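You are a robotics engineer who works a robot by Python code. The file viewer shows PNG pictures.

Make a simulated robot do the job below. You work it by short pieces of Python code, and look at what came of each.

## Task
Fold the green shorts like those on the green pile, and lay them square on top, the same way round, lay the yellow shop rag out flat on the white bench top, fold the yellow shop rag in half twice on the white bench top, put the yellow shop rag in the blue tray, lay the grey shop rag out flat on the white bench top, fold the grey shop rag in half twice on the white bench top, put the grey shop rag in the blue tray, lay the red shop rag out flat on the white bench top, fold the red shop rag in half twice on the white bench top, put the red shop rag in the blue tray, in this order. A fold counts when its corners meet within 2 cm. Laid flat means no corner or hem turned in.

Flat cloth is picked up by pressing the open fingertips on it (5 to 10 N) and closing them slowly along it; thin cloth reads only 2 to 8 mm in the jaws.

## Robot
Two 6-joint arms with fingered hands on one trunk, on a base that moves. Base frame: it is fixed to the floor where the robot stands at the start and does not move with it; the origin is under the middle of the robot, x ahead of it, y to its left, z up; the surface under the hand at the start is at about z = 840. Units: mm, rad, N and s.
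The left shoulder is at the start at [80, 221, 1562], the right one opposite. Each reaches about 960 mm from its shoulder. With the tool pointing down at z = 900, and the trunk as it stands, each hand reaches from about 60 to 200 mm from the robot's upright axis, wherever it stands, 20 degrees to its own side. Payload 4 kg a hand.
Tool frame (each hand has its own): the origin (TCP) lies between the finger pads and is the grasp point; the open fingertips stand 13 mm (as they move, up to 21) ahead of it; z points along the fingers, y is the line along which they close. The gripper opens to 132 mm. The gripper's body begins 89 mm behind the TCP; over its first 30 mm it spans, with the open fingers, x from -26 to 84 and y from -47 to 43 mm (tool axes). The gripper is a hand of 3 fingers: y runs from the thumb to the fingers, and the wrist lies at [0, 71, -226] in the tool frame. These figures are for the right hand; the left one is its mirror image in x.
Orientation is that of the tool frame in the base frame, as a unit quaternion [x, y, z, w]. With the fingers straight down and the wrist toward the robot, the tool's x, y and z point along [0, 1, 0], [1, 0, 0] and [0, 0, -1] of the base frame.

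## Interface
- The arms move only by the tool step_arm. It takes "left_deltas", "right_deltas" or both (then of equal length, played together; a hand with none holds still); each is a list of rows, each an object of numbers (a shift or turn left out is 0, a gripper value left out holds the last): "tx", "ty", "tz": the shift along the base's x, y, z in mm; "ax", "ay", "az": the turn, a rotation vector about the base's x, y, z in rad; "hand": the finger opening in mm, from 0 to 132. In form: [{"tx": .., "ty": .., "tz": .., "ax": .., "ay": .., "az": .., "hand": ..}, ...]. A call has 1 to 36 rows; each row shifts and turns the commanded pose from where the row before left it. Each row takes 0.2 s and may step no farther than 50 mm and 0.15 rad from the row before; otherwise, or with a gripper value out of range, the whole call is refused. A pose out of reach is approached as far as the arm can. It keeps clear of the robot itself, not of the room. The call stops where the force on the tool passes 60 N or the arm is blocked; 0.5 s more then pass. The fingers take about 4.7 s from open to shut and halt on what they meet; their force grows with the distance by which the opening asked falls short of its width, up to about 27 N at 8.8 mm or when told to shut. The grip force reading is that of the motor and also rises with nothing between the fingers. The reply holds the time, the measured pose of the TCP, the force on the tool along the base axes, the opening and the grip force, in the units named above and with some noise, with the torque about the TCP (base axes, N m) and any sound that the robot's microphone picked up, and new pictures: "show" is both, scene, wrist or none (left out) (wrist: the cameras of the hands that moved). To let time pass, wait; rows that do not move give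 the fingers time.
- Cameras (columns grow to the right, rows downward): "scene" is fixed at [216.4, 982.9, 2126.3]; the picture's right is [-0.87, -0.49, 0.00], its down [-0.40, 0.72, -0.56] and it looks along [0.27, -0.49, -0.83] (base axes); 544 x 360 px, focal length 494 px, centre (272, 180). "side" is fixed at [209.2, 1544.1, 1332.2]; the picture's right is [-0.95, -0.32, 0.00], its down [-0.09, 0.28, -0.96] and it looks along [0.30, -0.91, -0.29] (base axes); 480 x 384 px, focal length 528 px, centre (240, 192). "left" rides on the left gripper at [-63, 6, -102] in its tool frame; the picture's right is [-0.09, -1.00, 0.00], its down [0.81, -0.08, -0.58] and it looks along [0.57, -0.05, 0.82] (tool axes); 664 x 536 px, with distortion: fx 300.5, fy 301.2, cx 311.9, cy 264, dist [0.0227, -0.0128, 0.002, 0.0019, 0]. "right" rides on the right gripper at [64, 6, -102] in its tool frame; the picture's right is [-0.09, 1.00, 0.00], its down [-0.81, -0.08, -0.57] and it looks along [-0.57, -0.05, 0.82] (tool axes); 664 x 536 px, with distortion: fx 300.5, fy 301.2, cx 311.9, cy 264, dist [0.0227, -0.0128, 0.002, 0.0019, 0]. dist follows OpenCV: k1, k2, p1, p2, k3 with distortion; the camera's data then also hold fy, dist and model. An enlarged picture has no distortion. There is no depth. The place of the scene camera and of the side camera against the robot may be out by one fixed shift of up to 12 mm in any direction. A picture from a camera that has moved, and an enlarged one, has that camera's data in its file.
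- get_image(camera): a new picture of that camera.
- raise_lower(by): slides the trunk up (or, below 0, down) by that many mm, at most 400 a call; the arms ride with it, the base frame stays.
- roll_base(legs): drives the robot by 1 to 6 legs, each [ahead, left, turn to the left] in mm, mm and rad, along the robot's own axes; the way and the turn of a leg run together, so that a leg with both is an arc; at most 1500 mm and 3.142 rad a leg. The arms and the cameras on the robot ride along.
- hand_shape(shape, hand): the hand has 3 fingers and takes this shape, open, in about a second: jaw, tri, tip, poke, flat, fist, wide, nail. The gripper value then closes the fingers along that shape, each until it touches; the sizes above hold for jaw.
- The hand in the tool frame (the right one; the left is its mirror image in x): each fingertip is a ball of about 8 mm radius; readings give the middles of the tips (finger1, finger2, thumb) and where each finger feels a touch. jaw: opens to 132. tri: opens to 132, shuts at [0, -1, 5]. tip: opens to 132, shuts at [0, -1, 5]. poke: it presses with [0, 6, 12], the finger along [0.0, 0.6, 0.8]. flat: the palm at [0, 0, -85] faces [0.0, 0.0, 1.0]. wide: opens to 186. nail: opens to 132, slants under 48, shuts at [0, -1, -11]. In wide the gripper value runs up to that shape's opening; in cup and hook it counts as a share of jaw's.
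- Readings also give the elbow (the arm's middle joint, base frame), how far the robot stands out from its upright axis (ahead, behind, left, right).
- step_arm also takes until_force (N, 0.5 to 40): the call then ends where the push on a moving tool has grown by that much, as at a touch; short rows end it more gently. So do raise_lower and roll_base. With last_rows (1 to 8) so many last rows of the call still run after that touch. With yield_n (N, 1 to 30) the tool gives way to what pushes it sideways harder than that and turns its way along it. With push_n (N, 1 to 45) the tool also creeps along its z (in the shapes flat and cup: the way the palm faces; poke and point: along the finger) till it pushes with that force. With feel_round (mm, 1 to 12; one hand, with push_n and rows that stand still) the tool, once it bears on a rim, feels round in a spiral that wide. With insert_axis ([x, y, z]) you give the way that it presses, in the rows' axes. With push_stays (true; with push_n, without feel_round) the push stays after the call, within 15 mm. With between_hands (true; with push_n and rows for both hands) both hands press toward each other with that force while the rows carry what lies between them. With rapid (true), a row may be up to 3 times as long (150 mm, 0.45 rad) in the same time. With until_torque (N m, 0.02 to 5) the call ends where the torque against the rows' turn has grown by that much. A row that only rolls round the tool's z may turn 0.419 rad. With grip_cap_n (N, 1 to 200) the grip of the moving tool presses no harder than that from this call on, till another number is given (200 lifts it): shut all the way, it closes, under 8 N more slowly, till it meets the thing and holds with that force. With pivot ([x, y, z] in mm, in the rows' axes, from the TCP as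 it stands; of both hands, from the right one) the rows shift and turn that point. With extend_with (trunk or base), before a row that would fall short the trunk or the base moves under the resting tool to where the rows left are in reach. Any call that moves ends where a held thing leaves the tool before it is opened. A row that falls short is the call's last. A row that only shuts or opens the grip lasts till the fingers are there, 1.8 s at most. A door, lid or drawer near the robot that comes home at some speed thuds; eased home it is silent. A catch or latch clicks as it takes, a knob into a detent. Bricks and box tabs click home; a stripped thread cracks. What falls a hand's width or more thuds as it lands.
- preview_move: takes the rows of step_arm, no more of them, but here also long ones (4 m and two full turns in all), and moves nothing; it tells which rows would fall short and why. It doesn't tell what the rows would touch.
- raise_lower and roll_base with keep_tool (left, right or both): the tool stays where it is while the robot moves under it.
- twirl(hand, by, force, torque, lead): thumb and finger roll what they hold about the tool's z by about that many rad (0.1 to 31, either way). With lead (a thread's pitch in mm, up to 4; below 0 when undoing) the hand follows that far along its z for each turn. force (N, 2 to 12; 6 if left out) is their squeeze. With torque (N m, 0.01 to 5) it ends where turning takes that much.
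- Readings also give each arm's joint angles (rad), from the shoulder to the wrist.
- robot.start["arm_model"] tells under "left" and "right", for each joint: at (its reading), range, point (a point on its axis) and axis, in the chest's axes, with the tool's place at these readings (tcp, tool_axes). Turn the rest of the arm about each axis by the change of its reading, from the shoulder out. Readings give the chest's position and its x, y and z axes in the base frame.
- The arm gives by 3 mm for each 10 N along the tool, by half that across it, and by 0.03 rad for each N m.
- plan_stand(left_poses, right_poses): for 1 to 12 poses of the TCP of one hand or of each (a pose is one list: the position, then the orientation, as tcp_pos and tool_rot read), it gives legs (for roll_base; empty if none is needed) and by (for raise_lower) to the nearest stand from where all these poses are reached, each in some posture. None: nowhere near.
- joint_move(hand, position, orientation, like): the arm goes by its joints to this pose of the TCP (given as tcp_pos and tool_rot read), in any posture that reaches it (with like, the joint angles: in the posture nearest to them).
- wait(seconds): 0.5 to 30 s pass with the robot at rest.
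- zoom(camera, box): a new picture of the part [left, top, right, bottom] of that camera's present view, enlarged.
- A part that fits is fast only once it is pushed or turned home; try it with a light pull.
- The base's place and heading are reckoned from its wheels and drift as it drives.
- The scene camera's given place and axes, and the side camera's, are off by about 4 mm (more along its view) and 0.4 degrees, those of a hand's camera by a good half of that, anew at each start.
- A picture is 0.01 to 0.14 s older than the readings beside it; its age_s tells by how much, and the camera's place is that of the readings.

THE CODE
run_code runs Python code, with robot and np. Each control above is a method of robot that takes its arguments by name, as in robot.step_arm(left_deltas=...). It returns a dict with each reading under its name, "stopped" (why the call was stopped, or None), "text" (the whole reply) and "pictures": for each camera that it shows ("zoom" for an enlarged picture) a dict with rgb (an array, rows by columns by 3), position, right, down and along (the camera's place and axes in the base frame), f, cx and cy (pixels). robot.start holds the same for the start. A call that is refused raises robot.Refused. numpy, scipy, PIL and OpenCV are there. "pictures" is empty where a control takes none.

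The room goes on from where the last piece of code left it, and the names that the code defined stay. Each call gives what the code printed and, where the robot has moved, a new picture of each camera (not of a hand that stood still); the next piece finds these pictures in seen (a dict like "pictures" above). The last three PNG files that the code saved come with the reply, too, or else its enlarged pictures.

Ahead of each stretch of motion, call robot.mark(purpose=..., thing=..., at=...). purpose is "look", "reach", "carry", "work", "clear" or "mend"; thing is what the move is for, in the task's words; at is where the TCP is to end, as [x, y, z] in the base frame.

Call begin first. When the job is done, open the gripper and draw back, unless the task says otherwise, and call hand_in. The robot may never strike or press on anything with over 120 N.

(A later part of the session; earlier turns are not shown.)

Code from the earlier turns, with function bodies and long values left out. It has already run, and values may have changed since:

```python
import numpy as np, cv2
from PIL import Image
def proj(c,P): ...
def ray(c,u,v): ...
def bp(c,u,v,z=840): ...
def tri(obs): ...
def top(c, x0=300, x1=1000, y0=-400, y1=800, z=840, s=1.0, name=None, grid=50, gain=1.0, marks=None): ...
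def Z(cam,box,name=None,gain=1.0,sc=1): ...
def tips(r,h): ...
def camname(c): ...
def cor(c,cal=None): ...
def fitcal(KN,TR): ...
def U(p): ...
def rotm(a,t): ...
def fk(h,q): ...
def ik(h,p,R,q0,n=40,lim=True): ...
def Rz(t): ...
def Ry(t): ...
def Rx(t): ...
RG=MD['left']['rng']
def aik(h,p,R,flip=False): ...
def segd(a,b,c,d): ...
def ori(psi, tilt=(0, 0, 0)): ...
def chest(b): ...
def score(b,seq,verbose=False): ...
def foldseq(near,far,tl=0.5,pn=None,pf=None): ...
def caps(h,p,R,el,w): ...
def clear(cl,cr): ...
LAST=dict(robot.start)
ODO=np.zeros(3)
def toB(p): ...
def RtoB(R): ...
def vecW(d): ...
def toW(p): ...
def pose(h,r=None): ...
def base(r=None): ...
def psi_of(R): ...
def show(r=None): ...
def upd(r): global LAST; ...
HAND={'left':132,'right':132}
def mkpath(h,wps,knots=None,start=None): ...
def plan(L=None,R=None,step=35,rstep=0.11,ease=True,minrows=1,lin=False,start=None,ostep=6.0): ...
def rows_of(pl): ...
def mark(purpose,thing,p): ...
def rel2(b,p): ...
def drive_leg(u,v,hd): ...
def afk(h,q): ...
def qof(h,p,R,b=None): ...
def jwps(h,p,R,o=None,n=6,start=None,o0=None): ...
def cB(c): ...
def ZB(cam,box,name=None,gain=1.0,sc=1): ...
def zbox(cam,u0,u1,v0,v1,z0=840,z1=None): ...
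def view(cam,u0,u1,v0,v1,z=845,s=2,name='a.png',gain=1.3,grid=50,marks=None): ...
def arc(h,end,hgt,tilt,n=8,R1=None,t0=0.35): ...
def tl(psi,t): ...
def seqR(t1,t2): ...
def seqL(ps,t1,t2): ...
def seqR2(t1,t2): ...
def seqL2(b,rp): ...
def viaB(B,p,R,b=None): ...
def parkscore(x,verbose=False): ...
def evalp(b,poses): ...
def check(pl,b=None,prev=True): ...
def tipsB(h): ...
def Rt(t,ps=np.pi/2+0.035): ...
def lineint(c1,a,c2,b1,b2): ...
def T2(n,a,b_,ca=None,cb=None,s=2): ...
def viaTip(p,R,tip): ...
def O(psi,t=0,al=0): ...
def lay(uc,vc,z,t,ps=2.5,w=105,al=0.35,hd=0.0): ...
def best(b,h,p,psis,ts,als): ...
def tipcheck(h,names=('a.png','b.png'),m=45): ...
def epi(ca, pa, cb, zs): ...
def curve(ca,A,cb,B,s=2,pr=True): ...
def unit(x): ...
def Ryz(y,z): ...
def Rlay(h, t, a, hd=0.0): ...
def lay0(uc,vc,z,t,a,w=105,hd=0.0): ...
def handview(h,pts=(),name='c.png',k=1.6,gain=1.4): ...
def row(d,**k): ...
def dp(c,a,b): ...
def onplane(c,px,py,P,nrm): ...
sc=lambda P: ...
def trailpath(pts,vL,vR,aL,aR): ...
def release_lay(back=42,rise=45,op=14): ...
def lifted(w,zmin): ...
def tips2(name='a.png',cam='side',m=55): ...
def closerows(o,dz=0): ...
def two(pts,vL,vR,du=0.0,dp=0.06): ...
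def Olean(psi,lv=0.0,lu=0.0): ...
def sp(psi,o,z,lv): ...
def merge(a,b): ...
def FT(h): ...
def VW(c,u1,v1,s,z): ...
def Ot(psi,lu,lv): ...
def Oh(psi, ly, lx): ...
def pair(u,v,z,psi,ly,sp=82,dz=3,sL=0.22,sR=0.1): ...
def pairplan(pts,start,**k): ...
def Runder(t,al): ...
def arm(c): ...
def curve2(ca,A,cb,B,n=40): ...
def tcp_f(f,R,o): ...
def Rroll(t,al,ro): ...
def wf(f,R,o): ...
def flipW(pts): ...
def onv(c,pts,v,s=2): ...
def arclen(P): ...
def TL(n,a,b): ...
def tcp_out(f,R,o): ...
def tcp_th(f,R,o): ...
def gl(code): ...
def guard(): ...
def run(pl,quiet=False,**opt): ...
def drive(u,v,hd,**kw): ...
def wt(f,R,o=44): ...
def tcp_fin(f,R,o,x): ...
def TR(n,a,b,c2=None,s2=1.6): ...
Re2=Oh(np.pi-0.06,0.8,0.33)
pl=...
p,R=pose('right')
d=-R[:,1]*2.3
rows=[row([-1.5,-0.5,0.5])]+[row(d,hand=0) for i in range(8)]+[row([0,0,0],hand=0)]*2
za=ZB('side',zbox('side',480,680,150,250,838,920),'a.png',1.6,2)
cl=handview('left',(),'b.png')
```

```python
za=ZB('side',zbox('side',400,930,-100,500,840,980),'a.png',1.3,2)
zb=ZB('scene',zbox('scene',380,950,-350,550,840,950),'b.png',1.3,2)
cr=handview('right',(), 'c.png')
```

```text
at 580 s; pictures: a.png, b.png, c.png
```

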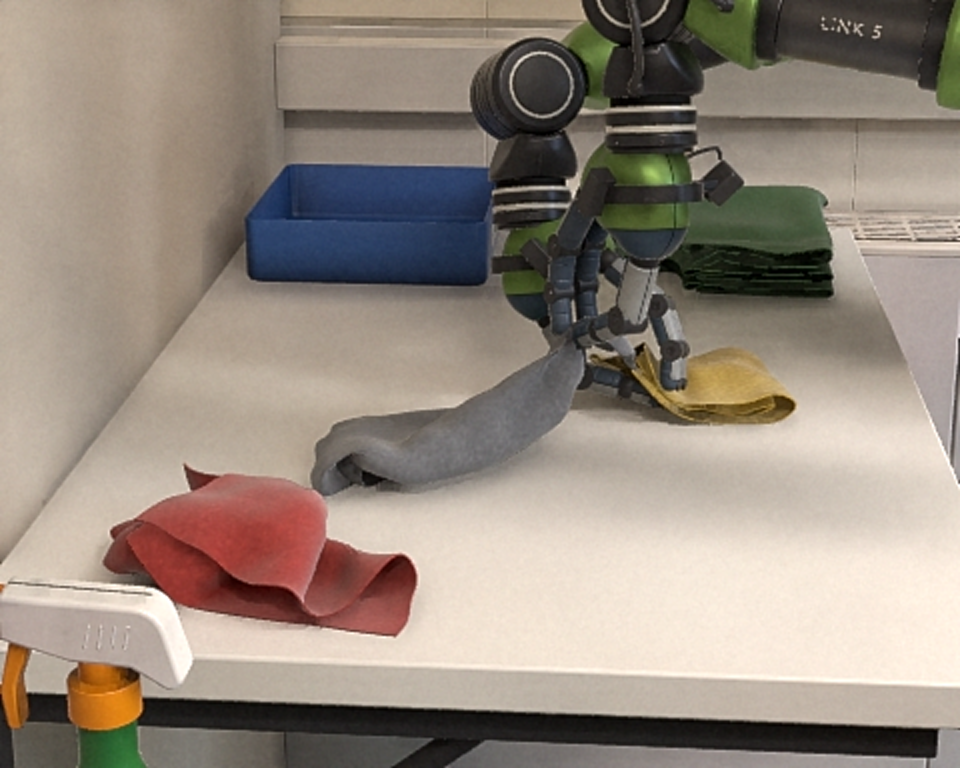

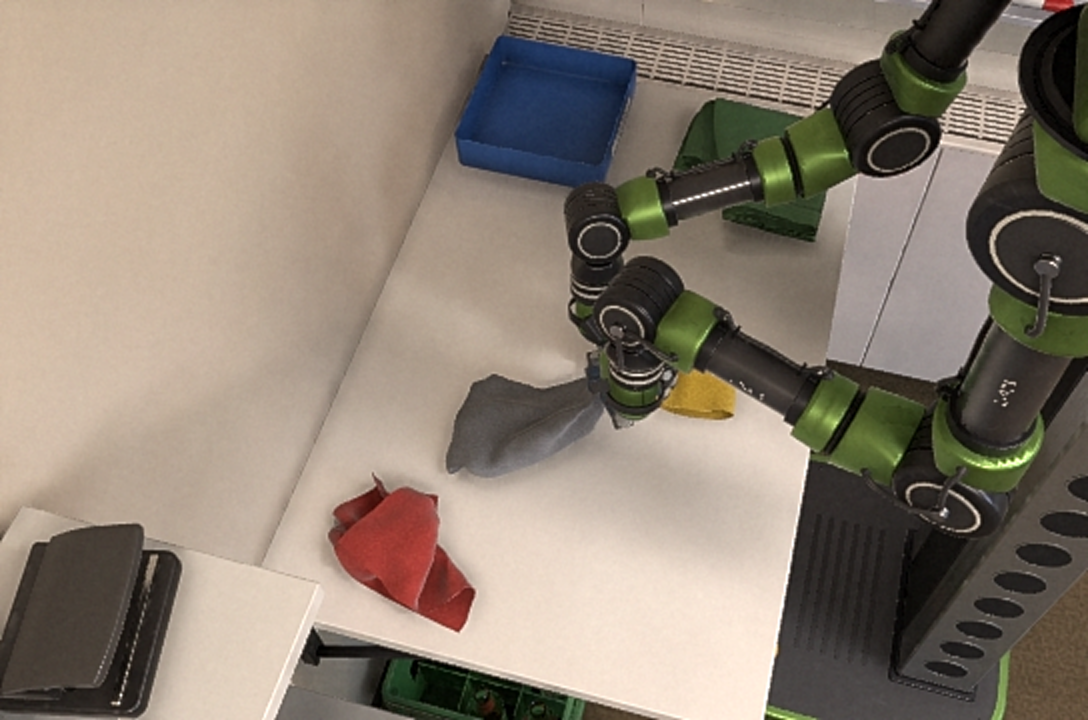

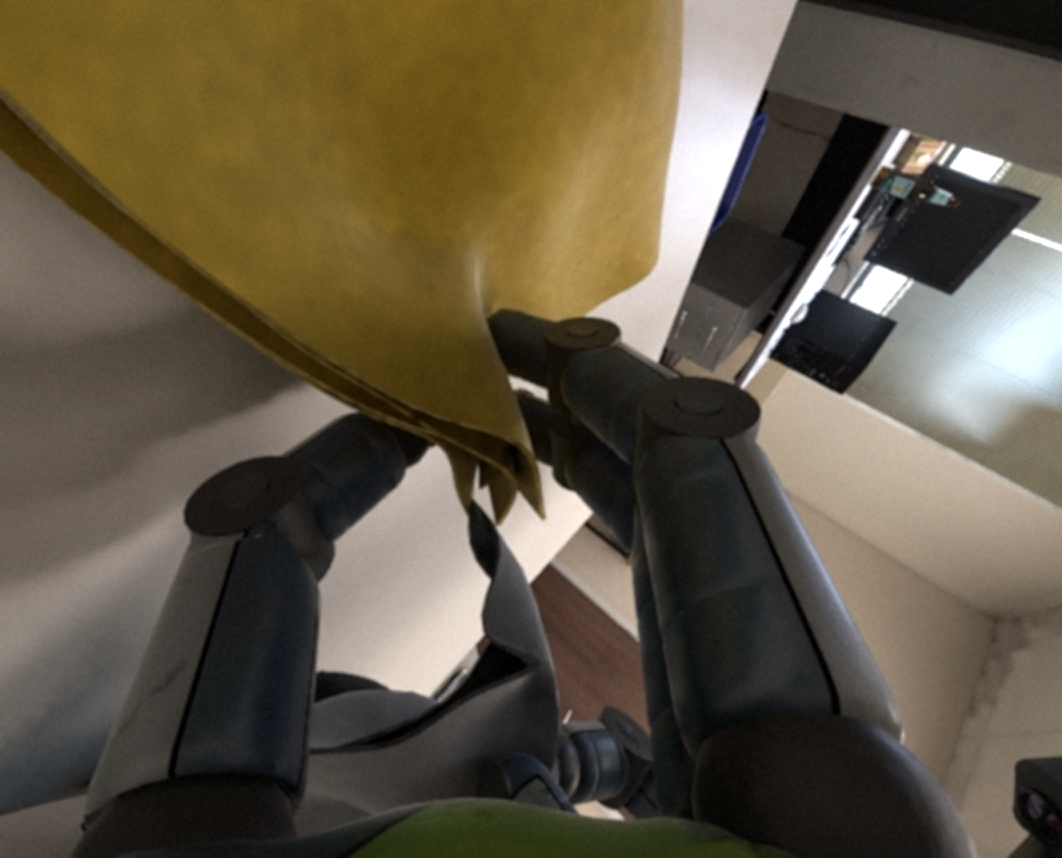

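```python
z1=ZB('right',[255,265,365,375],'a.png',1.8,1)
print(z1['rgb'].shape)
cl=handview('left',(), 'b.png')
```

```text
(536, 664, 3)
at 583 s; pictures: a.png, b.png
```

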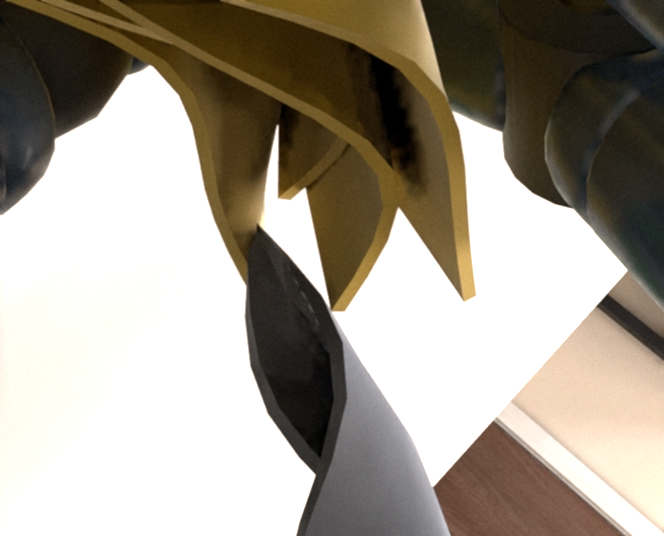

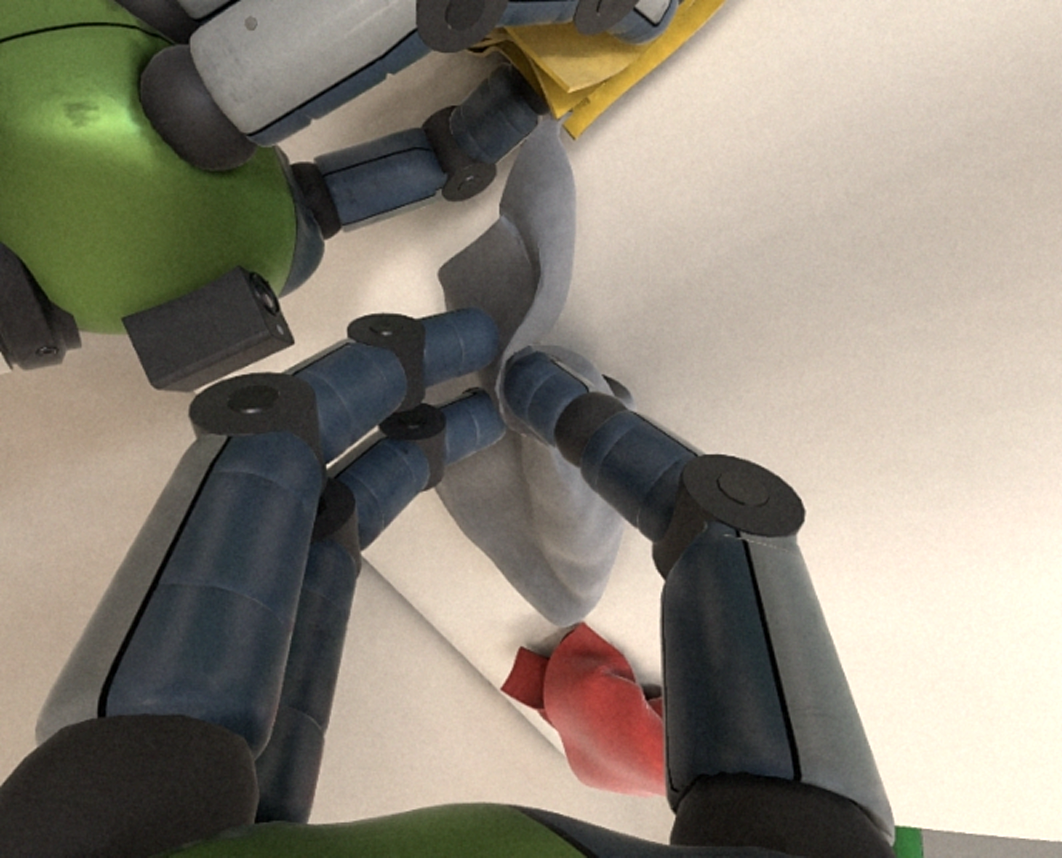

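```python
print([l for l in LAST['text'].split('\n') if l.startswith(('trunk travel','stands out'))])
print(RG)
b=base()
for P_ in [(620,100,1230),(680,60,1230),(720,20,1240),(650,0,1240),(760,0,1240)]:
    for ly,lx in[(0.35,0.3),(0.0,0.0),(0.6,0.3)]:
        out=[]
        for psi in[np.pi-0.2,2.3,1.57,0.8,0,-0.8,-1.57]:
            o,cl=evalp(b,{'right':(np.array(P_,float),Oh(psi,ly,lx))})
            q=o['right'][0];m=np.minimum(q-RG[:,0],RG[:,1]-q)
            out.append((round(float(o['right'][1]),2),int(m.argmin())))
        print(P_,ly,lx,out)
```

```text
['trunk travel left (down, up): [-788.0, 52.0]', 'stands out: [530.0, 290.0, 310.0, 320.0]']
[[-1.8675   1.8675 ]
 [-1.15192  2.16421]
 [ 0.03491  2.56563]
 [-2.86234  2.86234]
 [-2.00713  2.00713]
 [-3.00197  3.00197]]
(620, 100, 1230) 0.35 0.3 [(-0.09, 4), (-0.18, 4), (-0.41, 4), (-0.71, 4), (-0.89, 4), (-0.66, 4), (-0.37, 4)]
(620, 100, 1230) 0.0 0.0 [(0.02, 4), (-0.19, 4), (-0.53, 4), (-0.94, 4), (-0.87, 4), (-0.45, 4), (-0.11, 4)]
(620, 100, 1230) 0.6 0.3 [(-0.2, 4), (-0.23, 4), (-0.34, 4), (-0.55, 4), (-0.73, 4), (-0.66, 4), (-0.47, 4)]
(680, 60, 1230) 0.35 0.3 [(-0.03, 4), (-0.1, 4), (-0.31, 4), (-0.61, 4), (-0.83, 4), (-0.65, 4), (-0.36, 4)]
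(680, 60, 1230) 0.0 0.0 [(0.11, 4), (-0.09, 4), (-0.43, 4), (-0.83, 4), (-0.9, 4), (-0.48, 4), (-0.12, 4)]
(680, 60, 1230) 0.6 0.3 [(-0.14, 4), (-0.16, 4), (-0.27, 4), (-0.47, 4), (-0.66, 4), (-0.63, 4), (-0.44, 4)]
(720, 20, 1240) 0.35 0.3 [(-0.01, 4), (-0.07, 4), (-0.26, 4), (-0.56, 4), (-0.8, 4), (-0.67, 4), (-0.37, 4)]
(720, 20, 1240) 0.0 0.0 [(0.14, 4), (-0.04, 4), (-0.36, 4), (-0.76, 4), (-0.92, 4), (-0.52, 4), (-0.15, 4)]
(720, 20, 1240) 0.6 0.3 [(-0.12, 4), (-0.14, 4), (-0.24, 4), (-0.43, 4), (-0.63, 4), (-0.62, 4), (-0.43, 4)]
(650, 0, 1240) 0.35 0.3 [(-0.12, 4), (-0.17, 4), (-0.35, 4), (-0.63, 4), (-0.91, 4), (-0.78, 4), (-0.49, 4)]
(650, 0, 1240) 0.0 0.0 [(0.04, 4), (-0.12, 4), (-0.42, 4), (-0.81, 4), (-1.01, 4), (-0.59, 4), (-0.23, 4)]
(650, 0, 1240) 0.6 0.3 [(-0.25, 4), (-0.25, 4), (-0.33, 4), (-0.51, 4), (-0.72, 4), (-0.74, 4), (-0.57, 4)]
(760, 0, 1240) 0.35 0.3 [(0.05, 4), (-0.01, 4), (-0.2, 4), (-0.49, 4), (-0.73, 4), (-0.62, 4), (-0.33, 4)]
(760, 0, 1240) 0.0 0.0 [(0.13, 5), (0.03, 4), (-0.29, 4), (-0.68, 4), (-0.87, 4), (-0.51, 4), (-0.12, 4)]
(760, 0, 1240) 0.6 0.3 [(-0.05, 4), (-0.07, 4), (-0.18, 4), (-0.37, 4), (-0.56, 4), (-0.56, 4), (-0.37, 4)]
at 583 s; pictures: none, as the robot has not moved
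```

```python
c=cB(robot.get_image(camera='scene')['pictures']['scene'])
Image.fromarray(cv2.resize(c['rgb'],None,fx=2,fy=2,interpolation=cv2.INTER_CUBIC)).save('a.png')
ct=view('scene',660,980,-400,-60,z=898,s=2.5,name='b.png',gain=1.5,grid=25)
top(c,-400,600,-700,500,z=0,s=0.7,name='c.png',grid=100,gain=1.8)
print(ODO if len(str(ODO))<600 else str(ODO)[:600])
```

```text
[-4.5 -1.5  0. ]
at 586 s; pictures: a.png, b.png, c.png
```

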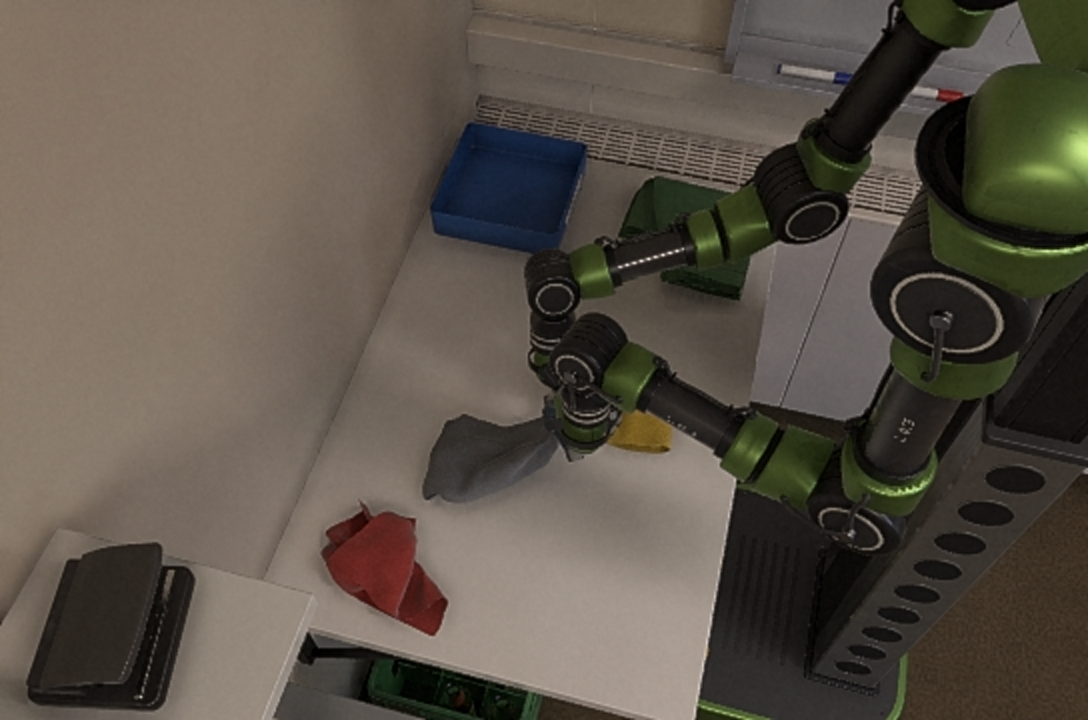

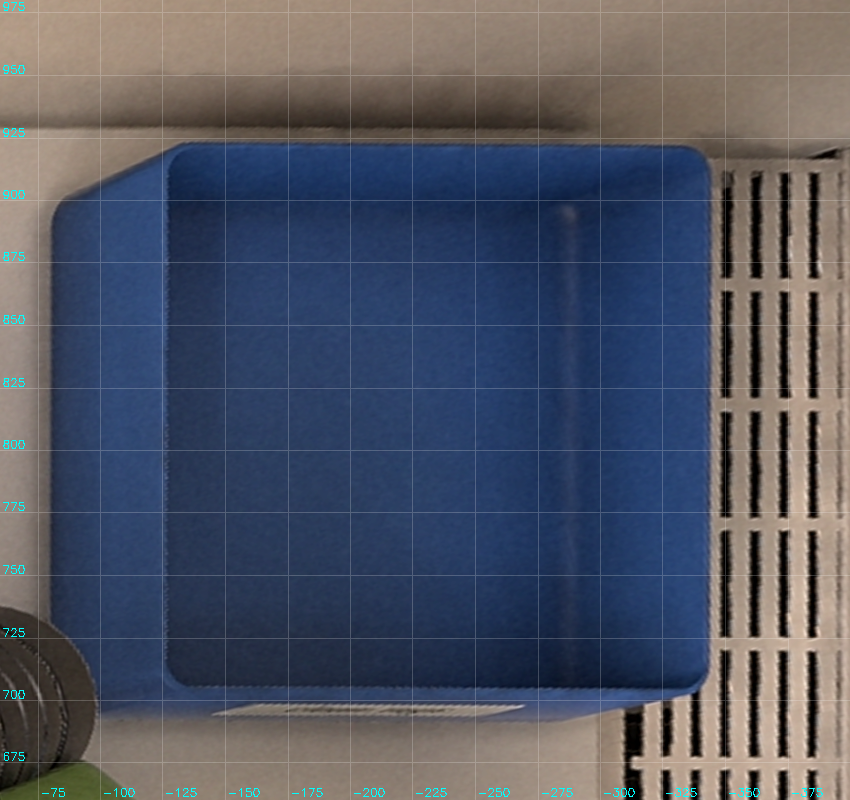

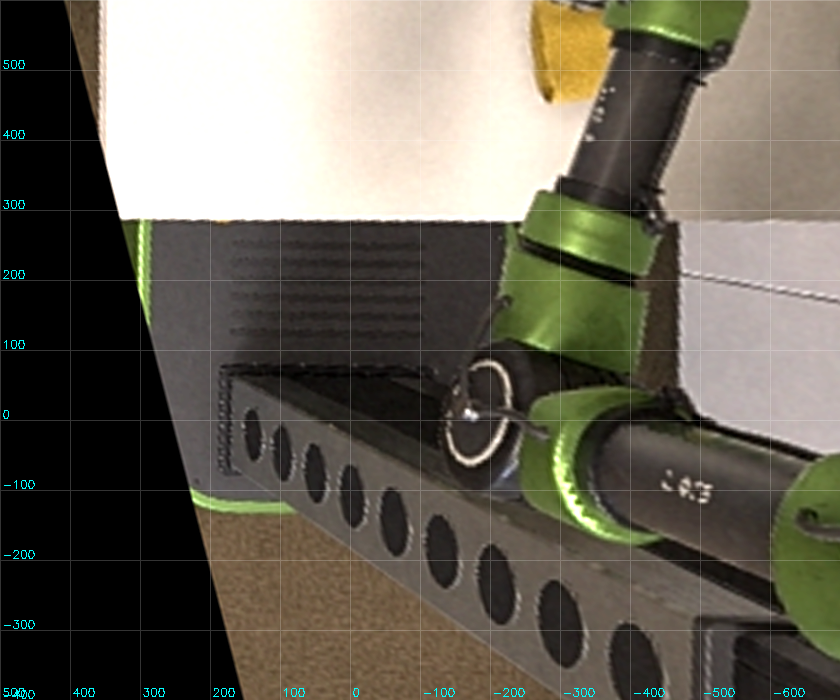

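```python
lk=tri([(cr,474/1.6,505/1.6),(cl if isinstance(cl,dict) else handview('left',(),'b.png'),556/1.6,120/1.6)]) if True else None
print(lk)
pR,RR_=pose('right');pL,RL_=pose('left')
lkp=np.array(lk[0]) if isinstance(lk,tuple) else np.array(lk)
print('link in right tool',(RR_.T@(lkp-pR)).round(1),'left tool',(RL_.T@(lkp-pL)).round(1),np.linalg.norm(lkp-pL))
print(evalp(base(),{'left':(pL,RL_),'right':(pR,RR_)}))
```

```text
(array([572.8, 192.6, 877.8]), [0.2, 0.2])
link in right tool [-19.8  -8.5 -18.1] left tool [-57.2 -10.4  47.7] 75.20113861935272
({'left': (array([-0.28008824, -0.15112232,  1.83237096, -0.19350337, -1.78321435,
       -0.70968984]), np.float64(0.22391564819621168), np.float64(1159.3126345142637)), 'right': (array([-0.44018684,  0.21904342,  1.11645116,  0.32748961, -1.27893183,
       -2.6214562 ]), np.float64(0.3805137998800743), np.float64(1178.034516615689))}, 29.6179949346582)
at 588 s; pictures: b.png
```

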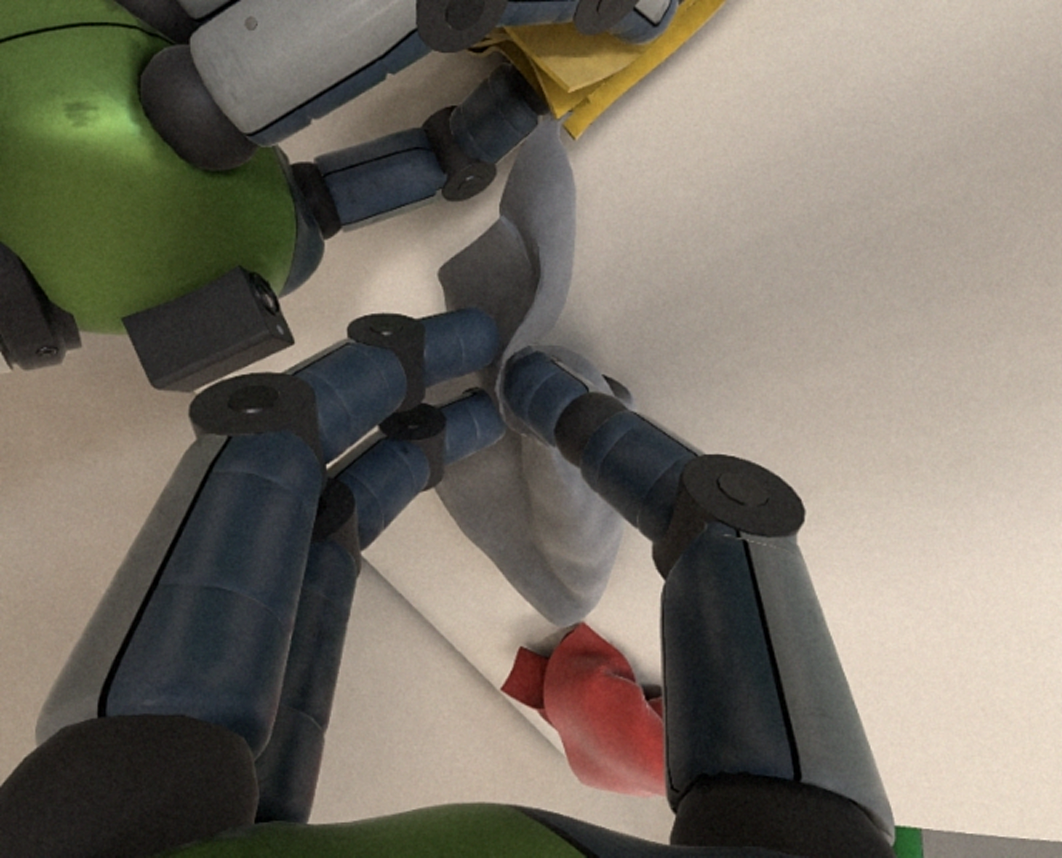

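```python
LKt=np.array([-20,-8.5,-18.])
def duo(p,R,hd,el,d=68):
    p=np.array(p,float);l=p+R@LKt
    return l+d*np.array([np.cos(hd)*np.cos(el),np.sin(hd)*np.cos(el),np.sin(el)])
def mj(q): 
    m=np.minimum(q-RG[:,0],RG[:,1]-q);return int(m.argmin())
K=[((600,120,1010),Oh(np.pi-0.1,0.35,0.2),1.3,0.3),((745,-195,1070),Oh(np.pi-0.25,0.15,0.1),1.5,0.1),((740,-200,965),Oh(np.pi-0.25,0.15,0.1),1.5,0.2),((825,-200,872),Oh(np.pi-0.25,0.4,0.1),1.45,0.65)]
for bv,bu,tz in[(134,179,1535),(60,179,1535),(20,179,1535),(20,179,1450),(20,200,1480)]:
    bb=np.array([bu,bv,0,tz],float);print(bb)
    for RLc in[(-1.0,0.6,-0.3),(-0.6,0.55,0.3),(-1.4,0.6,-0.4)]:
        out=[]
        for p_,R_,hd_,el_ in K:
            pl_=duo(p_,R_,hd_,el_)
            o,cc=evalp(bb,{'right':(np.array(p_,float),R_),'left':(pl_,Oh(*RLc))})
            out.append('R%.2f/%d L%.2f/%d c%d'%(o['right'][1],mj(o['right'][0]),o['left'][1],mj(o['left'][0]),cc))
        print('  ',RLc,Oh(*RLc)[:,2].round(2),out)
```

```text
[ 179.  134.    0. 1535.]
   (-1.0, 0.6, -0.3) [ 0.53 -0.32 -0.78] ['R0.45/5 L0.09/4 c35', 'R-0.10/5 L0.17/4 c14', 'R-0.14/5 L0.28/4 c10', 'R-0.20/5 L-0.69/2 c5']
   (-0.6, 0.55, 0.3) [ 0.27 -0.52 -0.81] ['R0.45/5 L-0.22/4 c37', 'R-0.10/5 L0.13/4 c36', 'R-0.14/5 L0.14/4 c36', 'R-0.20/5 L-0.90/2 c28']
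   (-1.4, 0.6, -0.4) [ 0.45 -0.48 -0.75] ['R0.45/5 L0.31/4 c36', 'R-0.10/5 L0.30/4 c35', 'R-0.14/5 L0.48/4 c35', 'R-0.20/5 L-0.52/2 c28']
[ 179.   60.    0. 1535.]
   (-1.0, 0.6, -0.3) [ 0.53 -0.32 -0.78] ['R0.50/4 L0.15/4 c35', 'R0.04/5 L0.09/4 c15', 'R0.03/5 L0.34/4 c15', 'R-0.10/5 L-0.28/2 c16']
   (-0.6, 0.55, 0.3) [ 0.27 -0.52 -0.81] ['R0.50/4 L-0.26/4 c37', 'R0.04/5 L-0.01/4 c36', 'R0.03/5 L0.26/4 c36', 'R-0.10/5 L-0.56/2 c28']
   (-1.4, 0.6, -0.4) [ 0.45 -0.48 -0.75] ['R0.50/4 L0.37/4 c36', 'R0.04/5 L0.24/4 c35', 'R0.03/5 L0.49/4 c35', 'R-0.10/5 L-0.12/2 c28']
[ 179.   20.    0. 1535.]
   (-1.0, 0.6, -0.3) [ 0.53 -0.32 -0.78] ['R0.51/4 L0.19/4 c35', 'R0.12/5 L0.06/4 c15', 'R0.12/5 L0.31/4 c15', 'R-0.07/5 L-0.08/2 c21']
   (-0.6, 0.55, 0.3) [ 0.27 -0.52 -0.81] ['R0.51/4 L-0.27/4 c37', 'R0.12/5 L-0.06/4 c36', 'R0.12/5 L0.20/4 c36', 'R-0.07/5 L-0.40/2 c28']
   (-1.4, 0.6, -0.4) [ 0.45 -0.48 -0.75] ['R0.51/4 L0.37/2 c36', 'R0.12/5 L0.23/4 c35', 'R0.12/5 L0.47/4 c35', 'R-0.07/5 L0.07/2 c28']
[ 179.   20.    0. 1450.]
   (-1.0, 0.6, -0.3) [ 0.53 -0.32 -0.78] ['R0.28/4 L-0.08/4 c35', 'R0.11/5 L-0.14/4 c15', 'R0.11/5 L0.09/4 c15', 'R0.09/5 L0.34/4 c21']
   (-0.6, 0.55, 0.3) [ 0.27 -0.52 -0.81] ['R0.28/4 L-0.52/4 c37', 'R0.11/5 L-0.26/4 c36', 'R0.11/5 L-0.03/4 c36', 'R0.09/5 L-0.01/2 c28']
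   (-1.4, 0.6, -0.4) [ 0.45 -0.48 -0.75] ['R0.28/4 L0.12/4 c36', 'R0.11/5 L0.03/4 c35', 'R0.11/5 L0.26/4 c35', 'R0.09/5 L0.50/4 c28']
[ 200.   20.    0. 1480.]
   (-1.0, 0.6, -0.3) [ 0.53 -0.32 -0.78] ['R0.34/4 L0.02/4 c35', 'R0.11/5 L-0.10/4 c15', 'R0.12/5 L0.13/4 c15', 'R0.09/5 L0.35/4 c20']
   (-0.6, 0.55, 0.3) [ 0.27 -0.52 -0.81] ['R0.34/4 L-0.45/4 c37', 'R0.11/5 L-0.22/4 c36', 'R0.12/5 L0.02/4 c36', 'R0.09/5 L0.03/2 c28']
   (-1.4, 0.6, -0.4) [ 0.45 -0.48 -0.75] ['R0.34/4 L0.20/2 c36', 'R0.11/5 L0.07/4 c35', 'R0.12/5 L0.30/4 c35', 'R0.09/5 L0.51/4 c28']
at 588 s; pictures: none, as the robot has not moved
```

```python
THING='yellow shop rag'
def duoW(keys):
    Rw=[];Lw=[]
    for p_,oR,hd_,el_,d_,oL in keys:
        R_=Oh(*oR);Rw.append((np.array(p_,float),R_,None));Lw.append((duo(p_,R_,hd_,el_,d_),Oh(*oL),None))
    return Lw,Rw
keys=[((556,174,900),(np.pi-0.08,0.62,0.27),1.0,0.62,66,(-1.05,0.52,-0.12)),
      ((585,160,975),(np.pi-0.16,0.34,0.15),1.25,0.35,60,(-1.22,0.58,-0.28)),
      ((655,140,1045),(np.pi-0.25,0.12,0.06),1.4,0.15,58,(-1.38,0.62,-0.42))]
Lw,Rw=duoW(keys)
pl=plan(L=Lw,R=Rw,step=18,rstep=0.07)
ok=check(pl)
if ok:
    mark('carry',THING,(820,-185,872))
    run(pl)
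    za=ZB('side',zbox('side',450,900,0,300,840,1150),'a.png',1.3,2)
    zb=ZB('scene',zbox('scene',450,900,-50,400,840,1080),'b.png',1.3,2)
    cr=handview('right',(), 'c.png')
```

```text
rows 15 margin(row,joint) {'left': (0.22, 4, 4), 'right': (0.38, 0, 5)} clear (26, 15)
every row is in reach
t 594.0 stopped None base [ 179.04  134.77   -0.01 1535.2 ]
left [ 680.6  211.8 1072.1] psi -1.53 z [ 0.48 -0.49 -0.73] F [-0.6  0.2 -2.5] open 0.0 grip 5.1 q [-0.28 -0.09  2.13 -0.25 -1.73 -1.03]
right [ 655.2  139.7 1044.6] psi 2.89 z [-0.1   0.08 -0.99] F [-0.7  0.7 -0.6] open 0.0 grip 8.9 q [-0.58  0.15  1.85 -0.38 -1.55 -2.38]
  | left joints allow a turn about the tool's z of: [1.745, -0.524]
  | right joints allow a turn about the tool's z of: [0.873, -0.524]
  | stops so far: 2, the hardest at 65 N
at 595 s; pictures: scene, right, left, side, a.png, b.png, c.png
```

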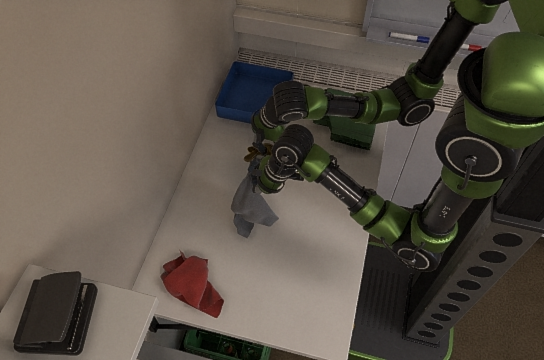

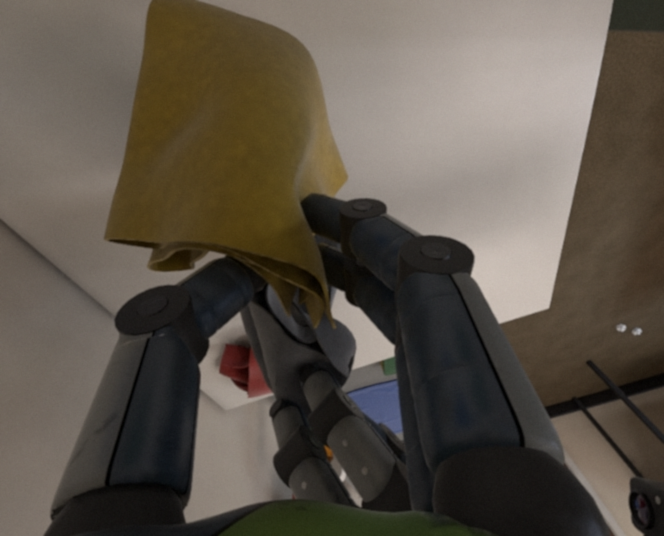

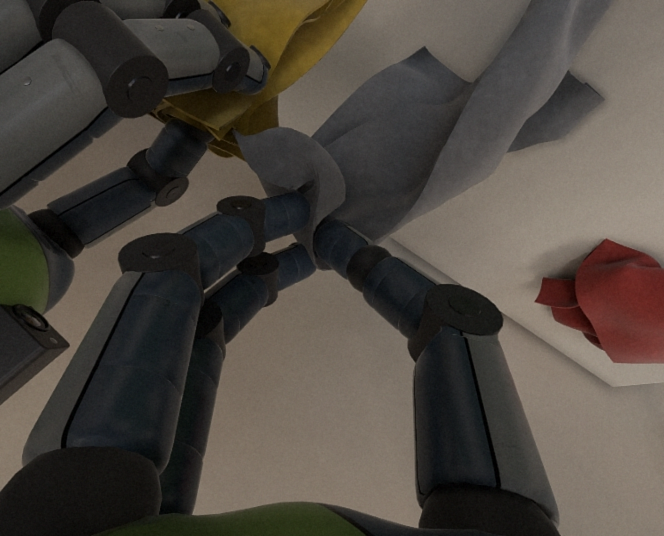

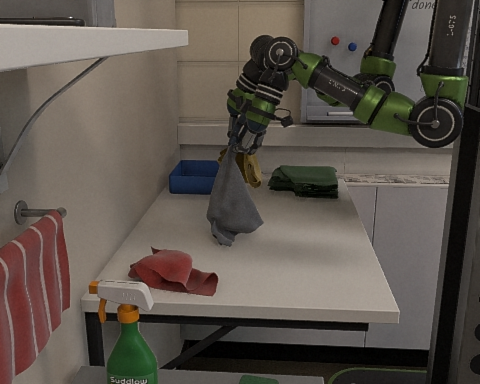

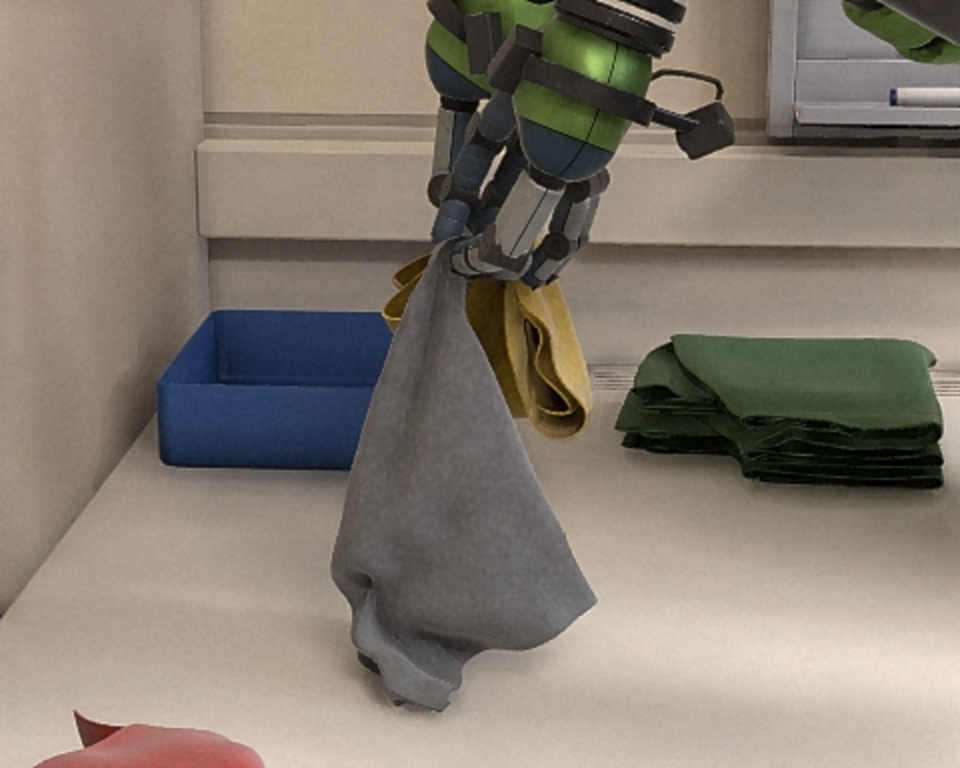

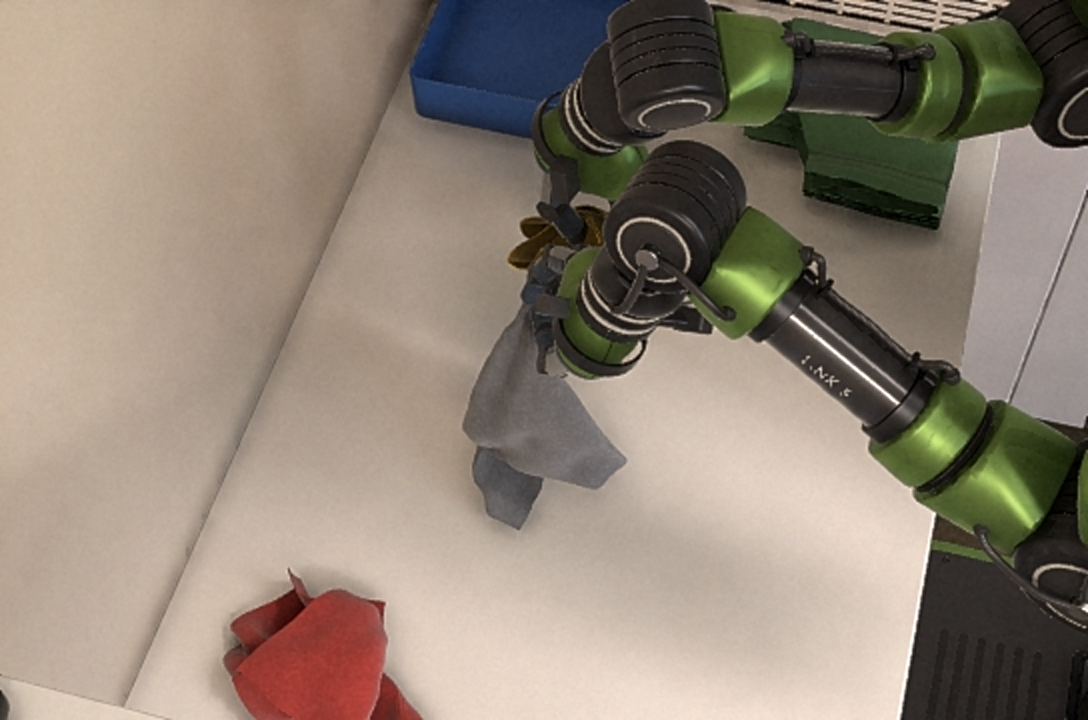

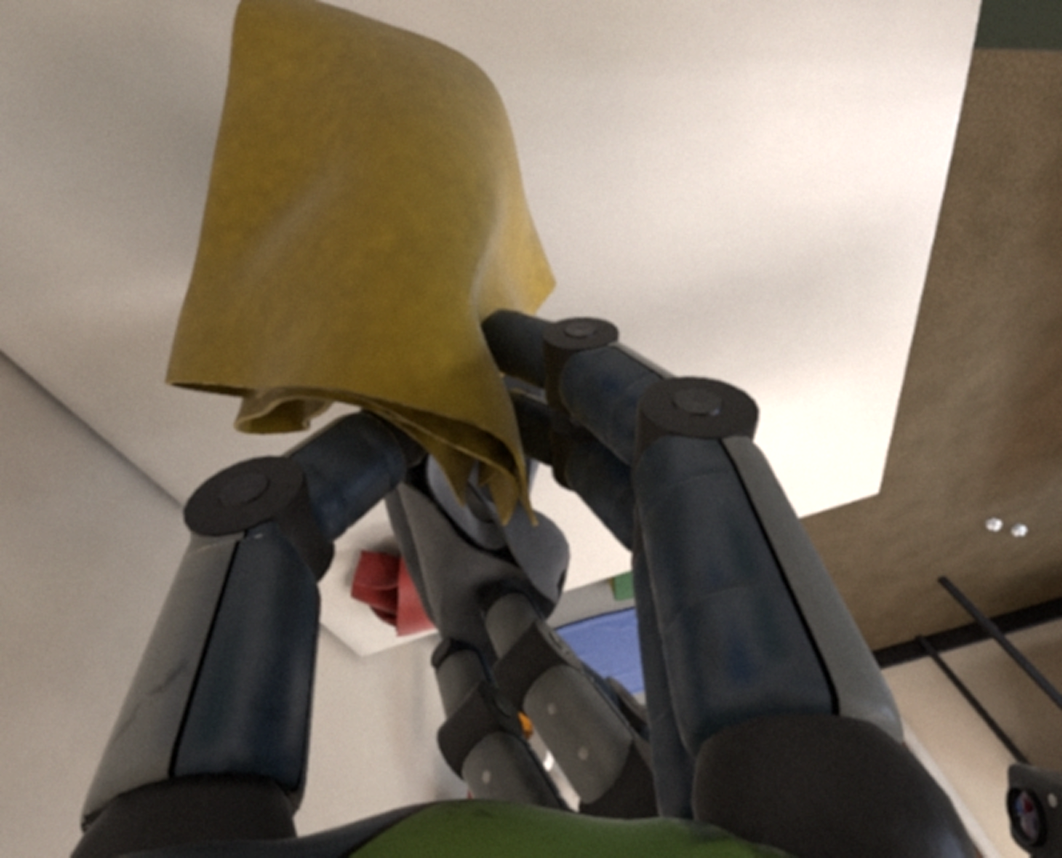

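```python
A_=arm(za);B_=arm(zb)
pR,RR_=pose('right')
for n,a,b_ in[('K1 top',(396,272),(168,383)),('K1 low',(386,318),(238,428)),('K2',(515,415),(245,-3)),('K3',(585,415),(555,283))]:
    p,e=tri([(A_,a[0]/2,a[1]/2),(cr,b_[0]/1.6,b_[1]/1.6)]);print(n,p,e,(p-pR).round())
print(tri([(A_,396/2,272/2),(B_,522/2,222/2)]),tri([(A_,386/2,318/2),(B_,511/2,262/2)]))
print('Q',tri([(A_,597/2,601/2),(B_,627/2,461/2)]))
z2=ZB('side',zbox('side',560,760,60,160,880,1070),'a.png',1.5,2)
```

```text
K1 top [ 731.8  109.9 1031.8] [0.3, 0.3] [ 77. -30. -13.]
K1 low [ 736.5  137.3 1013.3] [2.6, 2.6] [ 81.  -2. -31.]
K2 [679.5  40.4 932.4] [11.6, 11.6] [  24.  -99. -112.]
K3 [624.8 154.2 963.3] [1.7, 1.7] [-30.  15. -81.]
(array([ 730.8,  114.5, 1032.6]), [0.3, 0.3]) (array([ 733.5,  141.6, 1012.7]), [0.4, 0.4])
Q (array([613.4, 226.5, 881.8]), [0.1, 0.1])
at 595 s; pictures: a.png
```

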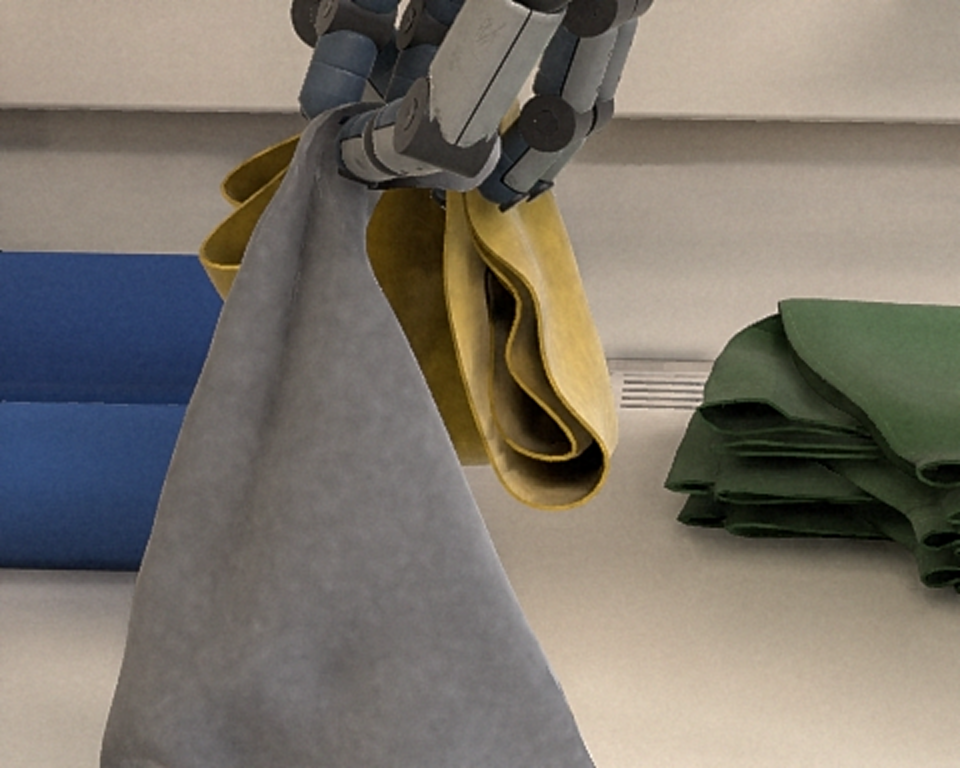

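```python
keysT=[((735,-60,1040),(np.pi-0.27,0.16,0.05),1.42,0.15,58,(-1.38,0.62,-0.42)),
       ((770,-195,1025),(np.pi-0.32,0.22,0.05),1.45,0.15,60,(-1.4,0.62,-0.42)),
       ((775,-203,965),(np.pi-0.32,0.28,0.05),1.45,0.2,60,(-1.4,0.62,-0.42)),
       ((798,-195,915),(np.pi-0.32,0.38,0.05),1.45,0.4,62,(-1.4,0.62,-0.42)),
       ((818,-182,874),(np.pi-0.34,0.46,0.08),1.45,0.62,64,(-1.4,0.62,-0.42))]
Lw,Rw=duoW(keysT)
for bb in[(179,20,0,1535),(215,20,0,1535),(225,20,0,1535),(215,20,-0.1,1535),(215,40,0,1535)]:
    out=[]
    for l_,r_ in zip(Lw,Rw):
        o,cc=evalp(np.array(bb,float),{'right':r_[:2],'left':l_[:2]})
        out.append('R%.2f/%d L%.2f/%d c%d'%(o['right'][1],mj(o['right'][0]),o['left'][1],mj(o['left'][0]),cc))
    print(bb,out)
print([l[0].round() for l in Lw])
p_,R_=Rw[-1][:2]
for n,t_ in[('thumb knuckle',(0,-62,-45)),('thumb base',(0,-55,-100)),('body',(0,-47,-138)),('wrist',(0,71,-226)),('cam',(84,6,-102))]:
    print(n,(p_+R_@np.array(t_,float)).round())
```

```text
(179, 20, 0, 1535) ['R0.42/5 L0.32/4 c25', 'R0.19/5 L0.41/4 c26', 'R0.18/5 L0.58/4 c26', 'R0.20/5 L0.45/4 c26', 'R-0.11/2 L0.18/2 c25']
(215, 20, 0, 1535) ['R0.43/5 L0.28/4 c25', 'R0.19/5 L0.36/4 c26', 'R0.18/5 L0.52/4 c26', 'R0.19/5 L0.67/4 c26', 'R0.18/5 L0.42/4 c25']
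(225, 20, 0, 1535) ['R0.44/5 L0.28/4 c25', 'R0.19/5 L0.35/4 c26', 'R0.18/5 L0.51/4 c26', 'R0.19/5 L0.66/4 c26', 'R0.21/5 L0.49/4 c25']
(215, 20, -0.1, 1535) ['R0.43/5 L0.27/4 c25', 'R0.20/5 L0.33/4 c26', 'R0.20/5 L0.49/4 c26', 'R0.21/5 L0.63/4 c26', 'R0.00/5 L0.60/4 c25']
(215, 40, 0, 1535) ['R0.39/5 L0.28/4 c25', 'R0.15/5 L0.37/4 c26', 'R0.14/5 L0.53/4 c26', 'R0.15/5 L0.60/4 c26', 'R0.17/5 L0.33/2 c25']
[array([ 760.,   12., 1066.]), array([ 795., -122., 1051.]), array([ 801., -131.,  993.]), array([ 825., -125.,  954.]), array([ 846., -118.,  925.])]
thumb knuckle [ 888. -209.  887.]
thumb base [ 904. -220.  939.]
body [ 912. -226.  976.]
wrist [ 846. -212. 1107.]
cam [ 824. -281.  961.]
at 595 s; pictures: none, as the robot has not moved
```

```python
mark('carry',THING,(818,-182,874))
drive(220,20,0)
tips2('a.png')
zb=ZB('scene',zbox('scene',560,950,-350,250,840,1080),'b.png',1.3,2)
```

```text
t 597.4 stopped None base [ 219.23   20.86    0.   1535.2 ]
left [ 719.8  102.4 1072.3] psi -1.52 z [ 0.49 -0.48 -0.73] F [ 0.   0.1 -2.3] open 0.0 grip 5.4 q [-0.28 -0.09  2.13 -0.26 -1.73 -1.03]
right [ 695.4   30.1 1045. ] psi 2.9 z [-0.11  0.08 -0.99] F [-0.7  0.2 -1.5] open 0.0 grip 8.8 q [-0.58  0.15  1.85 -0.38 -1.55 -2.38]
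  | stops so far: 2, the hardest at 65 N
[[ 712.5   89.8 1067.9]
 [ 733.4  101.2 1074.3]
 [ 721.2  109.9 1063.1]
 [ 685.5   20.2 1038.2]
 [ 692.    43.9 1039.9]
 [ 704.2   28.4 1039.2]] 8.769142857142857 px/mm
at 598 s; pictures: scene, right, left, side, a.png, b.png
```

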